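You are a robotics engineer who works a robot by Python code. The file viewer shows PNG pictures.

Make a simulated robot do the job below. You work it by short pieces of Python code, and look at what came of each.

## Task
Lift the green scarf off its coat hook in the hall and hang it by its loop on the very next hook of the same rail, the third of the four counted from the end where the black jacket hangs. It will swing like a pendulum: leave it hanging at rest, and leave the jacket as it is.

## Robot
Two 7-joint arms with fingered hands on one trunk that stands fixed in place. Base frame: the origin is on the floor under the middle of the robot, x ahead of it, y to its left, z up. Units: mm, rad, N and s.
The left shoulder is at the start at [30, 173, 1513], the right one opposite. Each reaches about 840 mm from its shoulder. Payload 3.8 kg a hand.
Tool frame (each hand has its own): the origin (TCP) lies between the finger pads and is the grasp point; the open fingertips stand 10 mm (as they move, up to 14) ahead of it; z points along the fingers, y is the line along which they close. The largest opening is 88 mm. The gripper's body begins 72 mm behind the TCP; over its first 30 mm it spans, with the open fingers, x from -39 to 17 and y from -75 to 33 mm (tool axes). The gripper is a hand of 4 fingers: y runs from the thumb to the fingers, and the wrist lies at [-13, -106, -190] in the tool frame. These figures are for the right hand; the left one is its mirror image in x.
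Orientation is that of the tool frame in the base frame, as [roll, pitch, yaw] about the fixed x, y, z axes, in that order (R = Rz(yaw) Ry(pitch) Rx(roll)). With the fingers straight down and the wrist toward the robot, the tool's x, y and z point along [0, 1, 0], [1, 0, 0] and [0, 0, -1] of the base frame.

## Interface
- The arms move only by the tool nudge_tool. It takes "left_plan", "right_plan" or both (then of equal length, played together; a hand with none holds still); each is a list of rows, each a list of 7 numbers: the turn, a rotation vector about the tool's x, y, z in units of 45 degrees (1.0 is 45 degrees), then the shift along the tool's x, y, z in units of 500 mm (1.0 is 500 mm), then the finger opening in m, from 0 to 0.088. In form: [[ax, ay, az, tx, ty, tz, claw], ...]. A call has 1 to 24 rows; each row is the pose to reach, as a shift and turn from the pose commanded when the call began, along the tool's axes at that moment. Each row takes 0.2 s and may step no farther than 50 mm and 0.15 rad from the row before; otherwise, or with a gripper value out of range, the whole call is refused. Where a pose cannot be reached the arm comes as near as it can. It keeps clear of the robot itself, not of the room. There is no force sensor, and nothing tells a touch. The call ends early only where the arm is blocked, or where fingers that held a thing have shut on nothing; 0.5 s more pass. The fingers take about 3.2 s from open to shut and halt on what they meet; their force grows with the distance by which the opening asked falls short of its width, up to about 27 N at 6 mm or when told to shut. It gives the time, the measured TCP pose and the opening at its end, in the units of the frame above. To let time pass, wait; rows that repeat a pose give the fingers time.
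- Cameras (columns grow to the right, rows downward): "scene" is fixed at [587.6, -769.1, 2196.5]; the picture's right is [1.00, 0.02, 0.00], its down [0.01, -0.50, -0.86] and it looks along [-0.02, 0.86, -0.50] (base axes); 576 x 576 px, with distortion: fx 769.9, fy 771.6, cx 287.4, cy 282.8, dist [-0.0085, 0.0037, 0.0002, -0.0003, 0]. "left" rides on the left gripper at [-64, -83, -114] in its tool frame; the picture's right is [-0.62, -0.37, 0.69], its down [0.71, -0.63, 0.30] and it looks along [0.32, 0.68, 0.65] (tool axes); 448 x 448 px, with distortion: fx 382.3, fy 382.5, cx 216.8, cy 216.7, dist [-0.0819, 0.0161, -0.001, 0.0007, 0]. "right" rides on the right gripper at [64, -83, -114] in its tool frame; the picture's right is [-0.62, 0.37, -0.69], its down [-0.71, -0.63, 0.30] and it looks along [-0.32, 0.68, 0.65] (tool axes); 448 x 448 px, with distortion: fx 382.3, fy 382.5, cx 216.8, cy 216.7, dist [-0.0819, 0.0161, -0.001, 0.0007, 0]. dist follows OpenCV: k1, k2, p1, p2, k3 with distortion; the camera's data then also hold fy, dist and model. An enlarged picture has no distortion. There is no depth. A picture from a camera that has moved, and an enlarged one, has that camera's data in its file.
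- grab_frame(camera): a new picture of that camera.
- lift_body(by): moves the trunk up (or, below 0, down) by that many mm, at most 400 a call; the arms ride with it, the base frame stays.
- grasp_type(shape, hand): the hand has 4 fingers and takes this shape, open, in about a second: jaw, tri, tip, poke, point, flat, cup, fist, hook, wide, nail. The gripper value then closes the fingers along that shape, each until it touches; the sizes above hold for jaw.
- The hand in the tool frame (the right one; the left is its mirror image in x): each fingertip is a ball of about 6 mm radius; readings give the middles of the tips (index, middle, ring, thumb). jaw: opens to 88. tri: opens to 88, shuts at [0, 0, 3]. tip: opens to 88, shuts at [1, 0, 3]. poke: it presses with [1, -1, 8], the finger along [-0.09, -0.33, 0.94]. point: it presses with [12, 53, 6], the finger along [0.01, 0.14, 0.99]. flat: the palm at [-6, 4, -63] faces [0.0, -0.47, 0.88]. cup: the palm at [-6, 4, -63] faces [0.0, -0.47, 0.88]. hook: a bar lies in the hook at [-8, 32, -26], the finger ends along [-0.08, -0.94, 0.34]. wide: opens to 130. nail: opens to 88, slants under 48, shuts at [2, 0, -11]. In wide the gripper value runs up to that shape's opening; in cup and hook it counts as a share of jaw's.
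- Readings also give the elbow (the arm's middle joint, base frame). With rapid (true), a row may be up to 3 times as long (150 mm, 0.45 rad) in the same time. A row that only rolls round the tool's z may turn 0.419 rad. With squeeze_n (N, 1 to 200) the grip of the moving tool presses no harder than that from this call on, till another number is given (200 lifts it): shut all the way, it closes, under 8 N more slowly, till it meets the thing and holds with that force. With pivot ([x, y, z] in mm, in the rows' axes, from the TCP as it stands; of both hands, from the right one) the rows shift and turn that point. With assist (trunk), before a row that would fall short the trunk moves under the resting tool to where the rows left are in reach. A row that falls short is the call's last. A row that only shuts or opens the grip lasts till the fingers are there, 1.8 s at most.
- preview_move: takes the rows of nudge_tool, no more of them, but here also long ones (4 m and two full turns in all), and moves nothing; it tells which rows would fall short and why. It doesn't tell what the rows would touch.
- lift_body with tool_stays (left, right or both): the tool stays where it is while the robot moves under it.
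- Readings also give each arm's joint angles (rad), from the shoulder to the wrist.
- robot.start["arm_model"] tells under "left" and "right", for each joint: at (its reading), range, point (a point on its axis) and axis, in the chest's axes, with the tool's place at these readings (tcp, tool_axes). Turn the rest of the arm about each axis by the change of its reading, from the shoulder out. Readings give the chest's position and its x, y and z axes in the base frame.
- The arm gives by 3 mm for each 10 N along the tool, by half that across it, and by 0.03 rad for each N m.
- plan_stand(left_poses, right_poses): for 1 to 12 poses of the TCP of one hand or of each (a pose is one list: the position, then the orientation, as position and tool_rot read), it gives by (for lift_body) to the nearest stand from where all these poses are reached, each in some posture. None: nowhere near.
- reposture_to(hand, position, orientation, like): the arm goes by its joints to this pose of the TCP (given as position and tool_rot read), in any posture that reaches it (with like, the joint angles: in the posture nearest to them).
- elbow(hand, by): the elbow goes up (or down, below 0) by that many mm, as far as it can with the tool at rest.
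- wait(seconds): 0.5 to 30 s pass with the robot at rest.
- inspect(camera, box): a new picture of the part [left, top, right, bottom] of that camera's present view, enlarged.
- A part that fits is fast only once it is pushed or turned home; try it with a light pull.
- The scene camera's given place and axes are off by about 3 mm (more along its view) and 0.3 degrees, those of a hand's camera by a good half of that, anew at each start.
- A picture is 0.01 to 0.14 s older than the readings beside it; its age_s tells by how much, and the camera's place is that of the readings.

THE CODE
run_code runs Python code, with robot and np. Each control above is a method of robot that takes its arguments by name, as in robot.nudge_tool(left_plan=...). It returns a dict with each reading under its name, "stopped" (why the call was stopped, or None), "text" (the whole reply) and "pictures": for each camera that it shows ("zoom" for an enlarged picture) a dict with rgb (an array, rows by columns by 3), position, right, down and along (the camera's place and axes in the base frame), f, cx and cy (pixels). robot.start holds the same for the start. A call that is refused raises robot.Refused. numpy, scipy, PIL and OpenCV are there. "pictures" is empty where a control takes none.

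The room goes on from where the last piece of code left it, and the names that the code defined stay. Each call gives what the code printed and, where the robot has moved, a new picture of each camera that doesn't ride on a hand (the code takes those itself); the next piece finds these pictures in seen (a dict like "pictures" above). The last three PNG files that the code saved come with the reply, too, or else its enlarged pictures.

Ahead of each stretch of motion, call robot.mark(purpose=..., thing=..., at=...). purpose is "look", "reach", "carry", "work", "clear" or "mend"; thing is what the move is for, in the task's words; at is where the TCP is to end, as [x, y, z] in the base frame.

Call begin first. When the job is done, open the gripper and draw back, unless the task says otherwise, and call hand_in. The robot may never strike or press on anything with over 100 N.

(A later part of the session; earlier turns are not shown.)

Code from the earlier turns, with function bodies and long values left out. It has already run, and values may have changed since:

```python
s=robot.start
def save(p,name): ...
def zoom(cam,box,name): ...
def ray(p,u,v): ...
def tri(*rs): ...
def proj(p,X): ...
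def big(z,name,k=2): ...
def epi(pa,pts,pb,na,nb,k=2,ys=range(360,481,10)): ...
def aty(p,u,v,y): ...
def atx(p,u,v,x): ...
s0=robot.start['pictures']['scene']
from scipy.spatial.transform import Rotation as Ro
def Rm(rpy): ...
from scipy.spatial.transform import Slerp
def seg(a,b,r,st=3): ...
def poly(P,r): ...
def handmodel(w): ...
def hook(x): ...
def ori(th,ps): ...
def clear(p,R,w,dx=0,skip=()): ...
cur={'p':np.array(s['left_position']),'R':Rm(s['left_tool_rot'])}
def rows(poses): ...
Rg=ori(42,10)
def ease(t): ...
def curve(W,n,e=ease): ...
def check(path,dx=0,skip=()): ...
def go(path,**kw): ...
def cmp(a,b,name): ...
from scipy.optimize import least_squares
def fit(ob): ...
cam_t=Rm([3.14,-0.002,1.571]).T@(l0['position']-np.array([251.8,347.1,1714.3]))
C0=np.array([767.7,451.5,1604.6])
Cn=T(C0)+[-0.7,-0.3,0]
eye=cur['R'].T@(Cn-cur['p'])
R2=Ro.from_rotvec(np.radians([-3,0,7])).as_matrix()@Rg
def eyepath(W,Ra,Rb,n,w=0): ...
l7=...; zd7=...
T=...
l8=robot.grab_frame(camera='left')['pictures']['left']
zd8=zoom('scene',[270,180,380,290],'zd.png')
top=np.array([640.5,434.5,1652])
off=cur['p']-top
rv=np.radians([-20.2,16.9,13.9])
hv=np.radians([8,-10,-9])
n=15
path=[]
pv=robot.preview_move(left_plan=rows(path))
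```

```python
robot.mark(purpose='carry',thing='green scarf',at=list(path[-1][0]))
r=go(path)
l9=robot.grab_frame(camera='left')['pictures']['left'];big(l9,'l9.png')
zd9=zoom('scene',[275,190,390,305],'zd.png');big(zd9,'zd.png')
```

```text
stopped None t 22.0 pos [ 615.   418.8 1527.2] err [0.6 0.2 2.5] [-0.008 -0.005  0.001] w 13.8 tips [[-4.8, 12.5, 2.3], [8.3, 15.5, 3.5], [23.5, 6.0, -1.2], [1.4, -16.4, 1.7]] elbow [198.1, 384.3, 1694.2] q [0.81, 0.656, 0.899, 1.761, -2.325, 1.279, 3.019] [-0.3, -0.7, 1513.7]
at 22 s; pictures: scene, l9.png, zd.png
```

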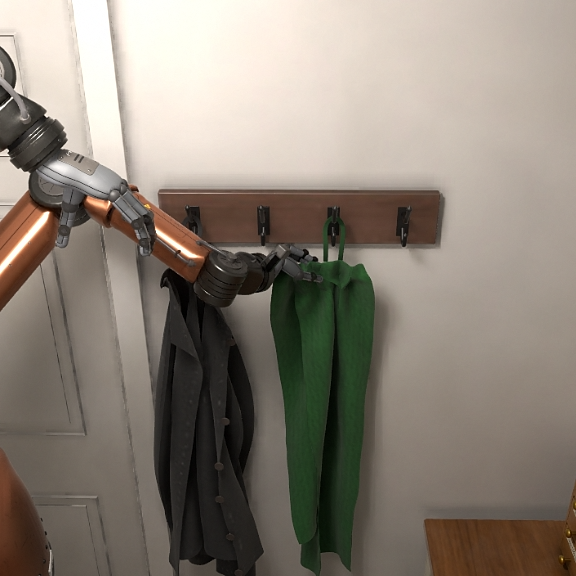

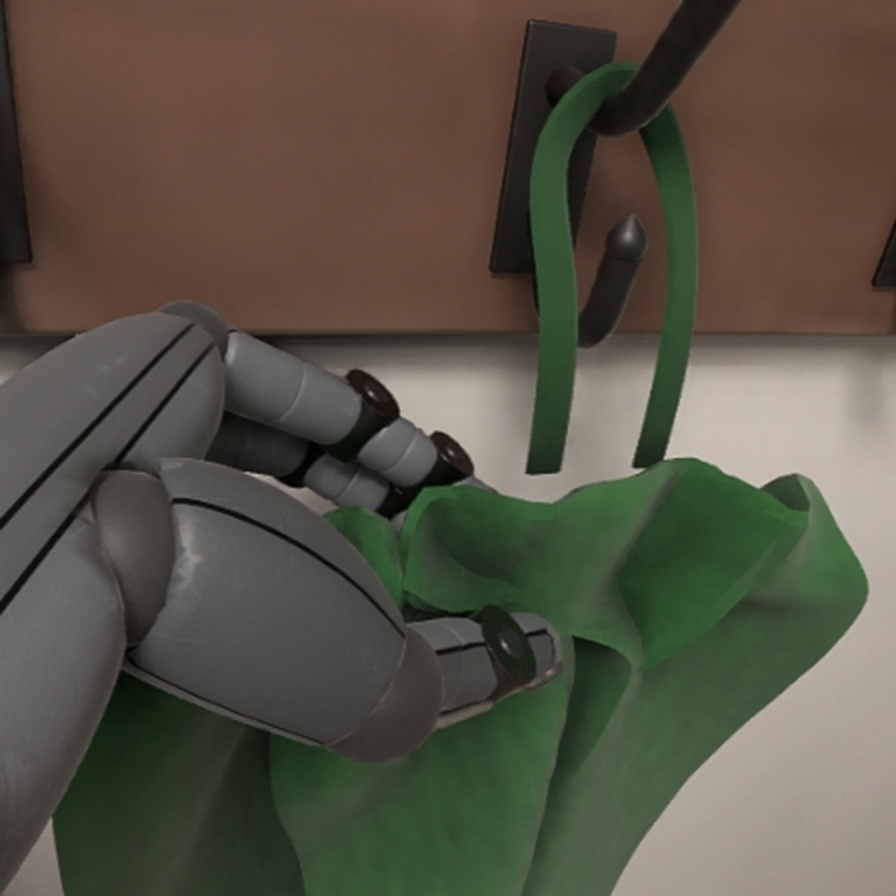

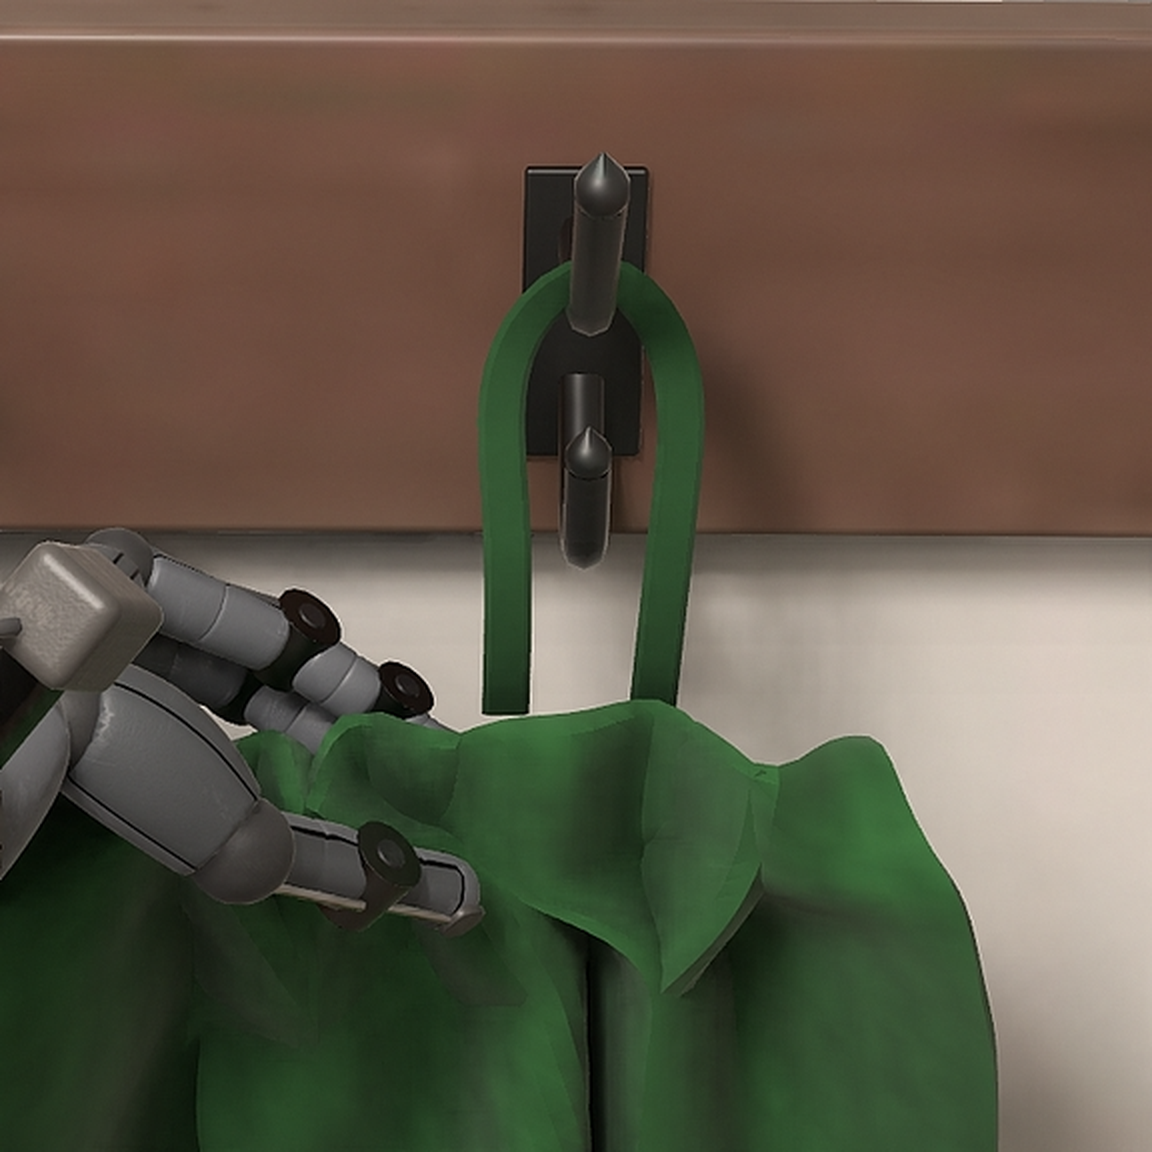

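```python
T=fit([('top',l9,622/2,75/2),('top',zd9,597/2,278/2),('tip',zd9,665/2,991/2),('tip',l9,642/2,668/2),('pR',zd9,761/2,773/2),('pR',l9,790/2,514/2),('pL',l9,406/2,592/2)])
print(T([[767.7,452,1619.6],[768,415.3,1520.5]]).round(1))
M=s['arm_model']['left']
def fk(q,ch=np.array([-.4,-.6,1513])):
    R=np.eye(3);t=np.zeros(3);pts=[]
    for i in range(7):
        p=np.array(M['point'][i]);pts.append(R@p+t+ch);Ri=Ro.from_rotvec(np.array(M['axis'][i])*(q[i]-M['at'][i])).as_matrix()
        t=t+R@(p-Ri@p);R=R@Ri
    return R@np.array(M['tcp'])+t+ch,R@np.array(M['tool_axes']).T,np.array(pts)
q=np.array(r['left_joint angles']);print(fk(q)[0],fk(q)[2].round())
lo,hi=np.array(M['range']).T
def ik(p,R,q0):
    def f(q):
        a,b,_=fk(q);return np.r_[a-p,300*Ro.from_matrix(R.T@b).as_rotvec(),2*(q-q0)]
    return least_squares(f,np.clip(q0,lo+1e-3,hi-1e-3),bounds=(lo,hi)).x
p3,R3=cur['p'].copy(),cur['R'].copy()
R4=ori(44,16)
n=16
P,t=curve([p3,(613,409,1548),(604,384,1574),(596,335,1592),(596,275,1598)],n,e=lambda u:ease(u)**1.25)
sl=Slerp([0,1],Ro.from_matrix([R3,R4]))
out=[(p,sl(min(1,ease(min(1,(i+1)/9)))).as_matrix(),70) for i,p in enumerate(P)]
check(out,-124.7)
for p,R,w in out:
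    q=ik(p,R,q);print(q.round(2),fk(q)[2][3].round())
print(robot.preview_move(left_plan=rows(out))['text'])
```

```text
rot deg [-1.5  3.4  3.9] shift [-125.8    0.     0.2] res 1.1
[[ 644.9  456.3 1617.2]
 [ 642.   417.  1519.2]]
[ 613.16285237  417.87489517 1527.98158278] [[  30.  118. 1365.]
 [  29.  173. 1513.]
 [  70.  239. 1571.]
 [ 197.  383. 1694.]
 [ 295.  365. 1675.]
 [ 459.  278. 1593.]
 [ 501.  330. 1573.]]
[ 614.  418. 1525.] 1 0.008 {'h2': 19, 'h3': 29, 'rail': 18, 'scarf': 5, 'loop': 25, 'wall': 28}
[ 614.  418. 1528.] 3 0.022 {'h2': 18, 'h3': 27, 'rail': 18, 'scarf': 8, 'loop': 24, 'wall': 29}
[ 614.  416. 1534.] 6 0.032 {'h2': 16, 'h3': 24, 'rail': 19, 'scarf': 14, 'loop': 22, 'wall': 31}
[ 614.  413. 1541.] 8 0.038 {'h2': 15, 'h3': 22, 'rail': 20, 'scarf': 20, 'loop': 19, 'wall': 35}
[ 613.  407. 1550.] 11 0.04 {'h2': 16, 'h3': 21, 'rail': 25, 'scarf': 17, 'loop': 15, 'wall': 41}
[ 610.  399. 1561.] 14 0.038 {'h2': 20, 'h3': 24, 'rail': 33, 'scarf': 10, 'loop': 12, 'wall': 50}
[ 605.  388. 1571.] 16 0.032 {'h2': 24, 'h3': 30, 'scarf': 11, 'loop': 18, 'wall': 61}
[ 602.  375. 1579.] 16 0.022 {'h2': 30, 'h3': 39, 'scarf': 19, 'loop': 29, 'wall': 75}
[ 598.  358. 1586.] 18 0.008 {'scarf': 28, 'wall': 92}
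[ 596.  341. 1591.] 18 0.0 {'scarf': 40, 'wall': 109}
[ 596.  324. 1594.] 17 0.0 {'wall': 126}
[ 596.  309. 1596.] 16 0.0 {'wall': 141}
[ 596.  295. 1597.] 14 0.0 {'wall': 155}
[ 596.  285. 1598.] 11 0.0 {'wall': 165}
[ 596.  278. 1598.] 7 0.0 {'wall': 172}
[ 596.  275. 1598.] 3 0.0 {'wall': 175}
[ 0.81  0.66  0.9   1.75 -2.31  1.27  3.  ] [ 198.  383. 1693.]
[ 0.8   0.66  0.9   1.74 -2.28  1.28  2.97] [ 199.  381. 1695.]
[ 0.78  0.65  0.9   1.71 -2.24  1.3   2.92] [ 201.  378. 1697.]
[ 0.75  0.65  0.91  1.68 -2.18  1.33  2.87] [ 204.  373. 1700.]
[ 0.72  0.64  0.92  1.65 -2.13  1.36  2.81] [ 206.  367. 1703.]
[ 0.69  0.63  0.92  1.63 -2.08  1.41  2.76] [ 208.  361. 1708.]
[ 0.65  0.62  0.93  1.61 -2.03  1.46  2.72] [ 210.  354. 1713.]
[ 0.62  0.62  0.94  1.6  -2.    1.51  2.7 ] [ 213.  347. 1716.]
[ 0.58  0.62  0.95  1.61 -1.98  1.55  2.69] [ 215.  341. 1719.]
[ 0.55  0.62  0.95  1.61 -1.97  1.59  2.7 ] [ 219.  335. 1721.]
[ 0.51  0.63  0.95  1.61 -1.96  1.63  2.71] [ 224.  328. 1721.]
[ 0.47  0.64  0.95  1.6  -1.96  1.66  2.72] [ 230.  322. 1721.]
[ 0.43  0.66  0.95  1.6  -1.95  1.69  2.72] [ 235.  316. 1720.]
[ 0.41  0.67  0.95  1.59 -1.95  1.72  2.73] [ 239.  311. 1719.]
[ 0.39  0.67  0.95  1.59 -1.95  1.73  2.74] [ 241.  307. 1719.]
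[ 0.38  0.68  0.95  1.59 -1.95  1.74  2.74] [ 242.  306. 1718.]
every row is in reach
left fingertips at the last pose, as now bent (base frame): [[599.0, 288.0, 1603.0], [589.0, 290.0, 1593.0], [579.0, 280.0, 1584.0], [600.0, 259.0, 1593.0]]
at 22 s; pictures: scene
```

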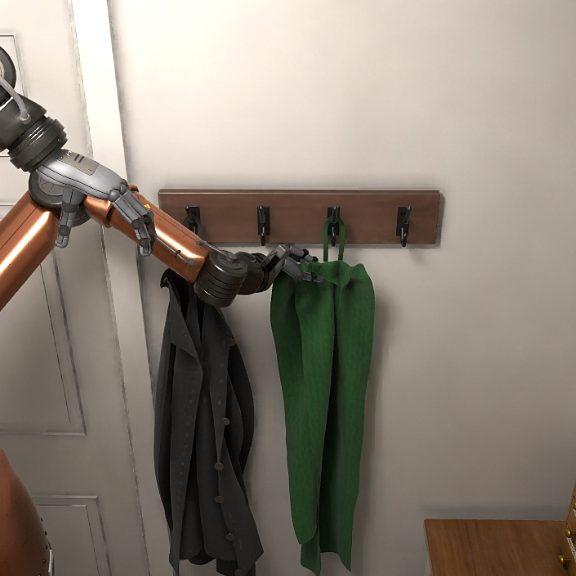

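```python
robot.mark(purpose='clear',thing='green scarf',at=[596,280,1600])
r=go([(p3,R3,70)])
l10=robot.grab_frame(camera='left')['pictures']['left'];big(l10,'l10.png')
zd10=zoom('scene',[255,190,390,325],'zd.png')
```

```text
stopped None t 23.5 pos [ 614.7  419.1 1524.6] err [ 0.3  0.5 -0.1] [ 0.005 -0.001  0.002] w 68.1 tips [[-4.9, 41.2, 3.6], [8.5, 41.0, 3.0], [22.4, 40.9, 0.1], [-0.3, -42.2, 1.4]] elbow [197.3, 383.7, 1693.0] q [0.813, 0.656, 0.897, 1.761, -2.323, 1.264, 3.014] [0.1, -0.6, 1513.7]
at 23 s; pictures: scene, l10.png, zd.png
```

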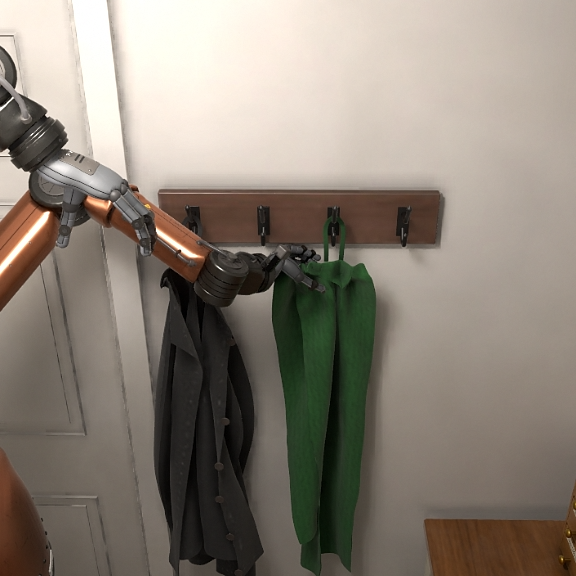

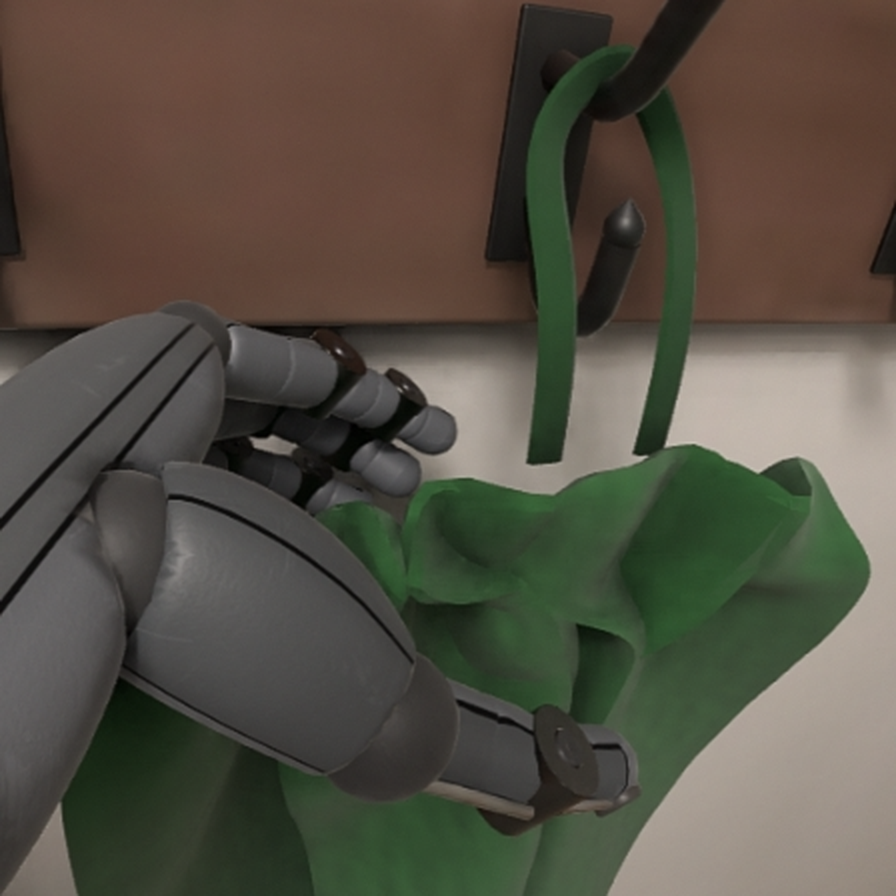

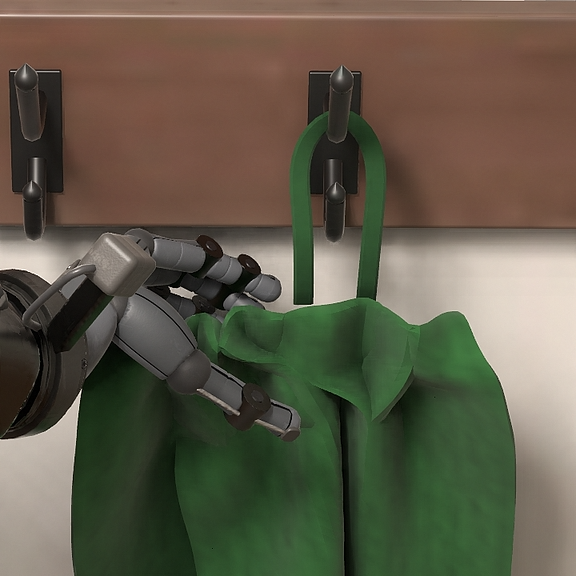

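```python
n=17
P,t=curve([p3,(612,410,1552),(603,385,1578),(596,335,1594),(596,255,1600)],n,e=lambda u:ease(u)**1.25)
out=[(p,sl(ease(min(1,(i+1)/9))).as_matrix(),min(88,70+4*(i+1))) for i,p in enumerate(P)]
check(out[:10],-124.7)
pv=robot.preview_move(left_plan=rows(out));print(pv['text'])
if 'every row is in reach' in pv['text']:
    robot.mark(purpose='clear',thing='green scarf',at=[596,255,1600])
    r=go(out)
    l11=robot.grab_frame(camera='left')['pictures']['left'];big(l11,'l11.png')
    sa=robot.grab_frame(camera='scene')['pictures']['scene']
    za1=zoom('scene',[130,250,456,576],'t.png')
```

```text
[ 614.  419. 1525.] 1 0.008 {'h2': 19, 'h3': 29, 'rail': 17, 'scarf': 5, 'loop': 27, 'wall': 26}
[ 614.  418. 1528.] 3 0.022 {'h2': 18, 'h3': 28, 'rail': 16, 'scarf': 8, 'loop': 28, 'wall': 25}
[ 614.  417. 1534.] 6 0.032 {'h2': 16, 'h3': 25, 'rail': 14, 'scarf': 15, 'loop': 28, 'wall': 25}
[ 613.  414. 1542.] 8 0.038 {'h2': 14, 'h3': 23, 'rail': 11, 'scarf': 23, 'loop': 27, 'wall': 26}
[ 612.  410. 1551.] 11 0.04 {'h2': 13, 'h3': 23, 'rail': 14, 'scarf': 29, 'loop': 23, 'wall': 30}
[ 609.  403. 1562.] 13 0.038 {'h2': 16, 'h3': 27, 'rail': 21, 'scarf': 23, 'loop': 18, 'wall': 38}
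[ 605.  392. 1574.] 16 0.032 {'h2': 19, 'h3': 31, 'rail': 33, 'scarf': 21, 'loop': 18, 'wall': 50}
[ 601.  378. 1582.] 16 0.022 {'h2': 24, 'h3': 36, 'scarf': 24, 'loop': 26, 'wall': 64}
[ 598.  361. 1588.] 19 0.008 {'h2': 35, 'scarf': 31, 'loop': 39, 'wall': 81}
[ 596.  342. 1593.] 20 0.0 {'scarf': 39, 'wall': 100}
every row is in reach
left fingertips at the last pose, as now bent (base frame): [[594.0, 295.0, 1610.0], [584.0, 295.0, 1600.0], [572.0, 294.0, 1592.0], [606.0, 215.0, 1591.0]]
stopped None t 27.3 pos [ 596.3  254.6 1600.1] err [ 0.3 -0.4  0.1] [ 0.003  0.004 -0.004] w 85.8 tips [[-5.2, 48.9, 3.2], [9.3, 49.2, 2.5], [23.0, 50.1, 0.3], [0.7, -49.3, 1.6]] elbow [253.3, 295.3, 1714.2] q [0.326, 0.698, 0.937, 1.564, -1.939, 1.78, 2.744] [0.1, -0.8, 1513.7]
at 27 s; pictures: scene, l11.png, t.png
```

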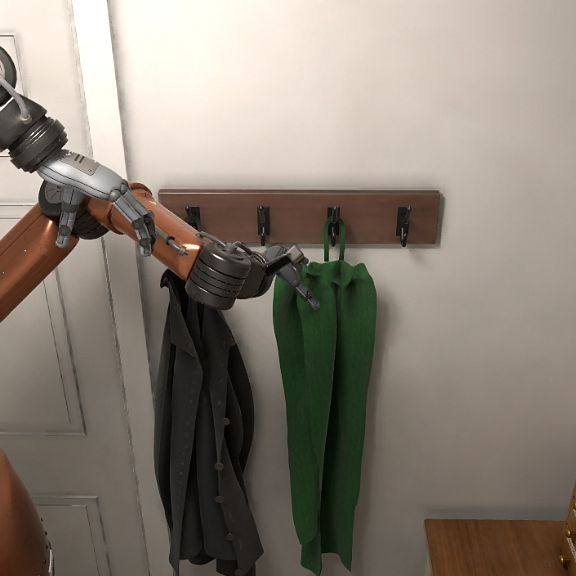

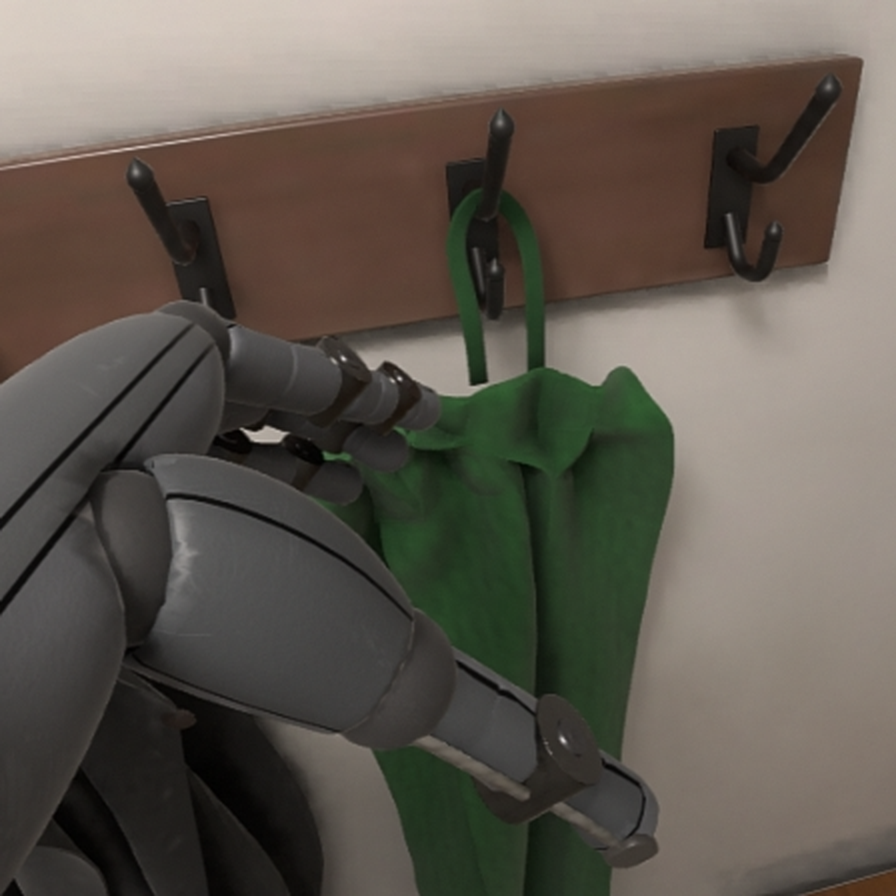

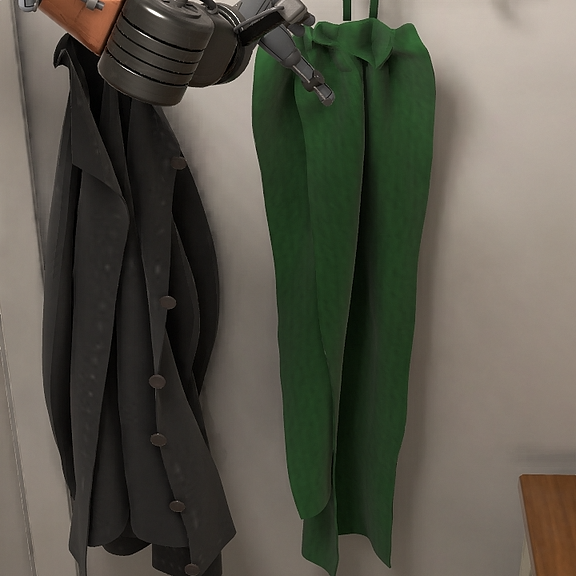

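```python
robot.wait(seconds=2.0)
za2=zoom('scene',[130,250,456,576],'t.png')
robot.wait(seconds=0.7)
za3=zoom('scene',[130,250,456,576],'t.png')
sb=robot.grab_frame(camera='scene')['pictures']['scene']
def gm(z):
    a=z['rgb'].astype(float);m=(a[...,1]>1.25*a[...,0])&(a[...,1]>1.25*a[...,2])&(a[...,1]>20);m[:,:245]=0;o=[]
    for y0,y1 in((120,300),(400,576)):
        yy,xx=np.nonzero(m[y0:y1]);o+=[round(xx.mean(),2),round(yy.mean(),2)]
    return o
print(gm(za1),gm(za2),gm(za3))
zoom('scene',[280,190,390,300],'fin.png')
cmp(za1,za3,'c1.png');cmp(s0,sb,'c2.png')
```

```text
[np.float64(343.6), np.float64(82.88), np.float64(343.44), np.float64(71.47)] [np.float64(343.6), np.float64(82.92), np.float64(343.41), np.float64(71.39)] [np.float64(343.6), np.float64(82.92), np.float64(343.42), np.float64(71.45)]
at 30 s; pictures: scene, fin.png, c1.png, c2.png
```

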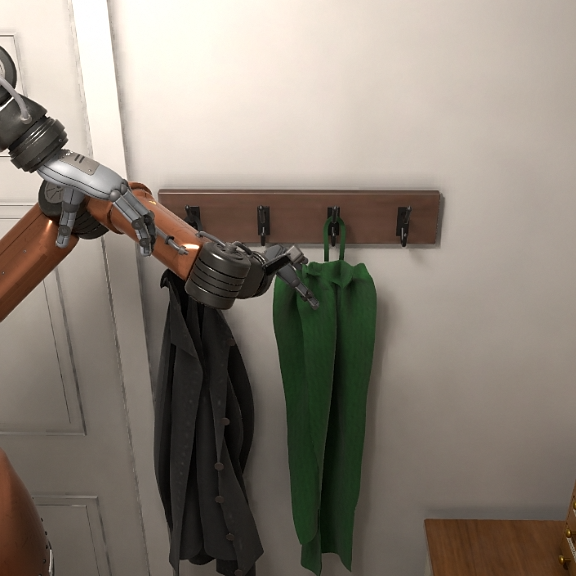

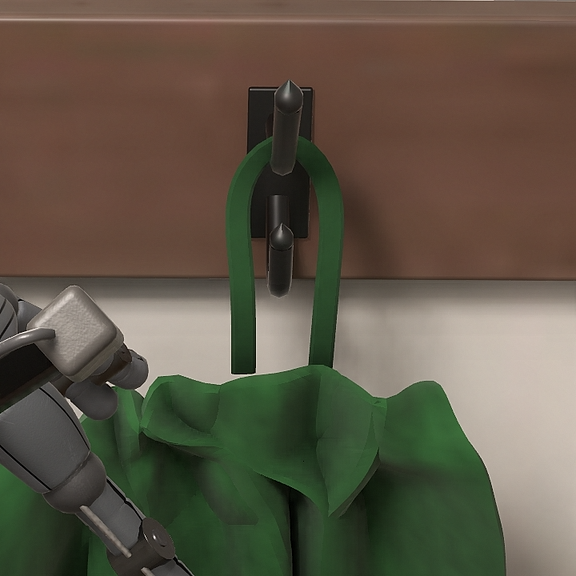

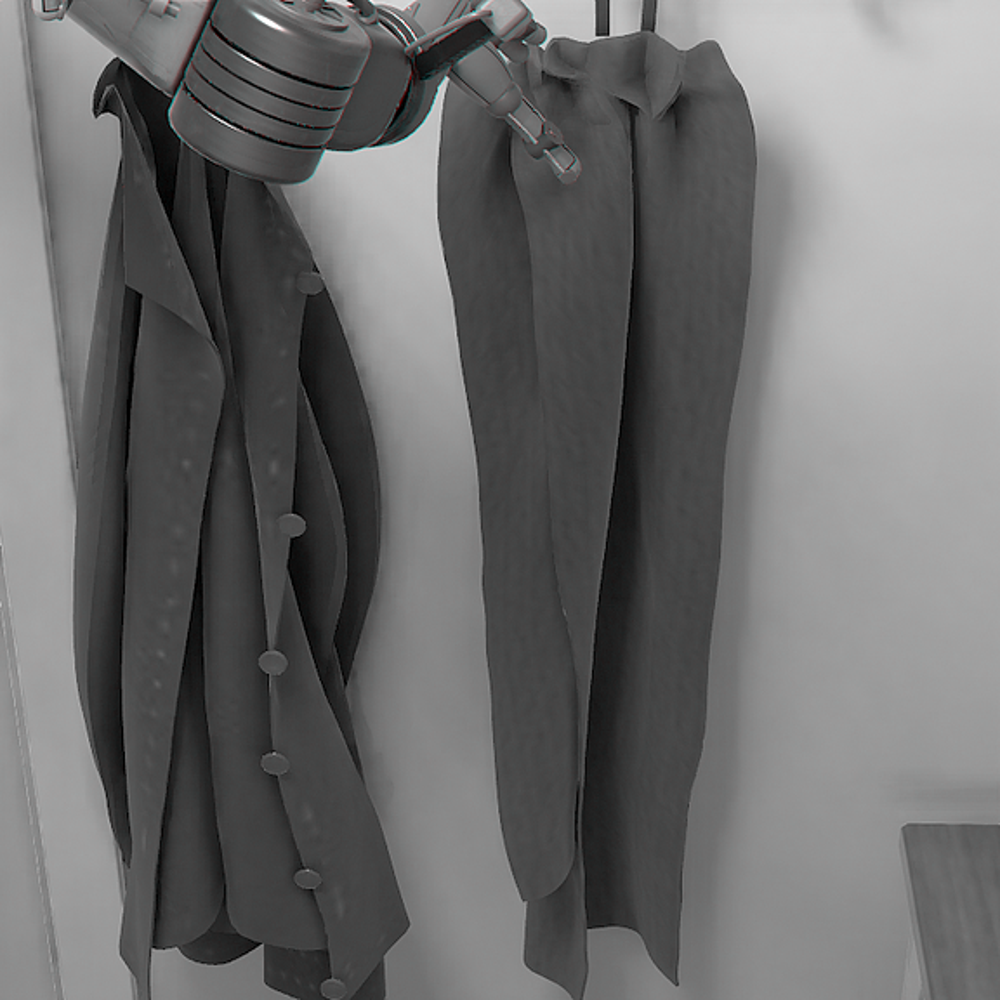

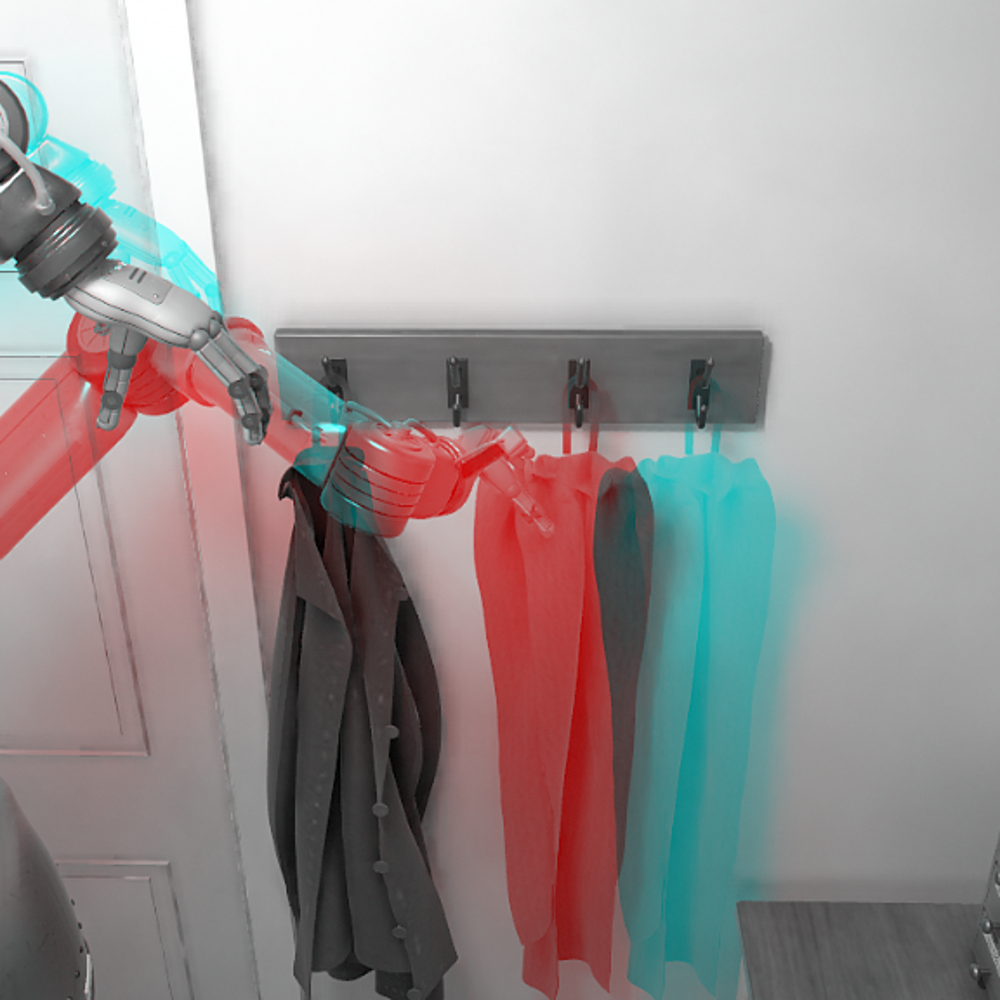

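Request:
hand_in()

```text
Handed in.
```

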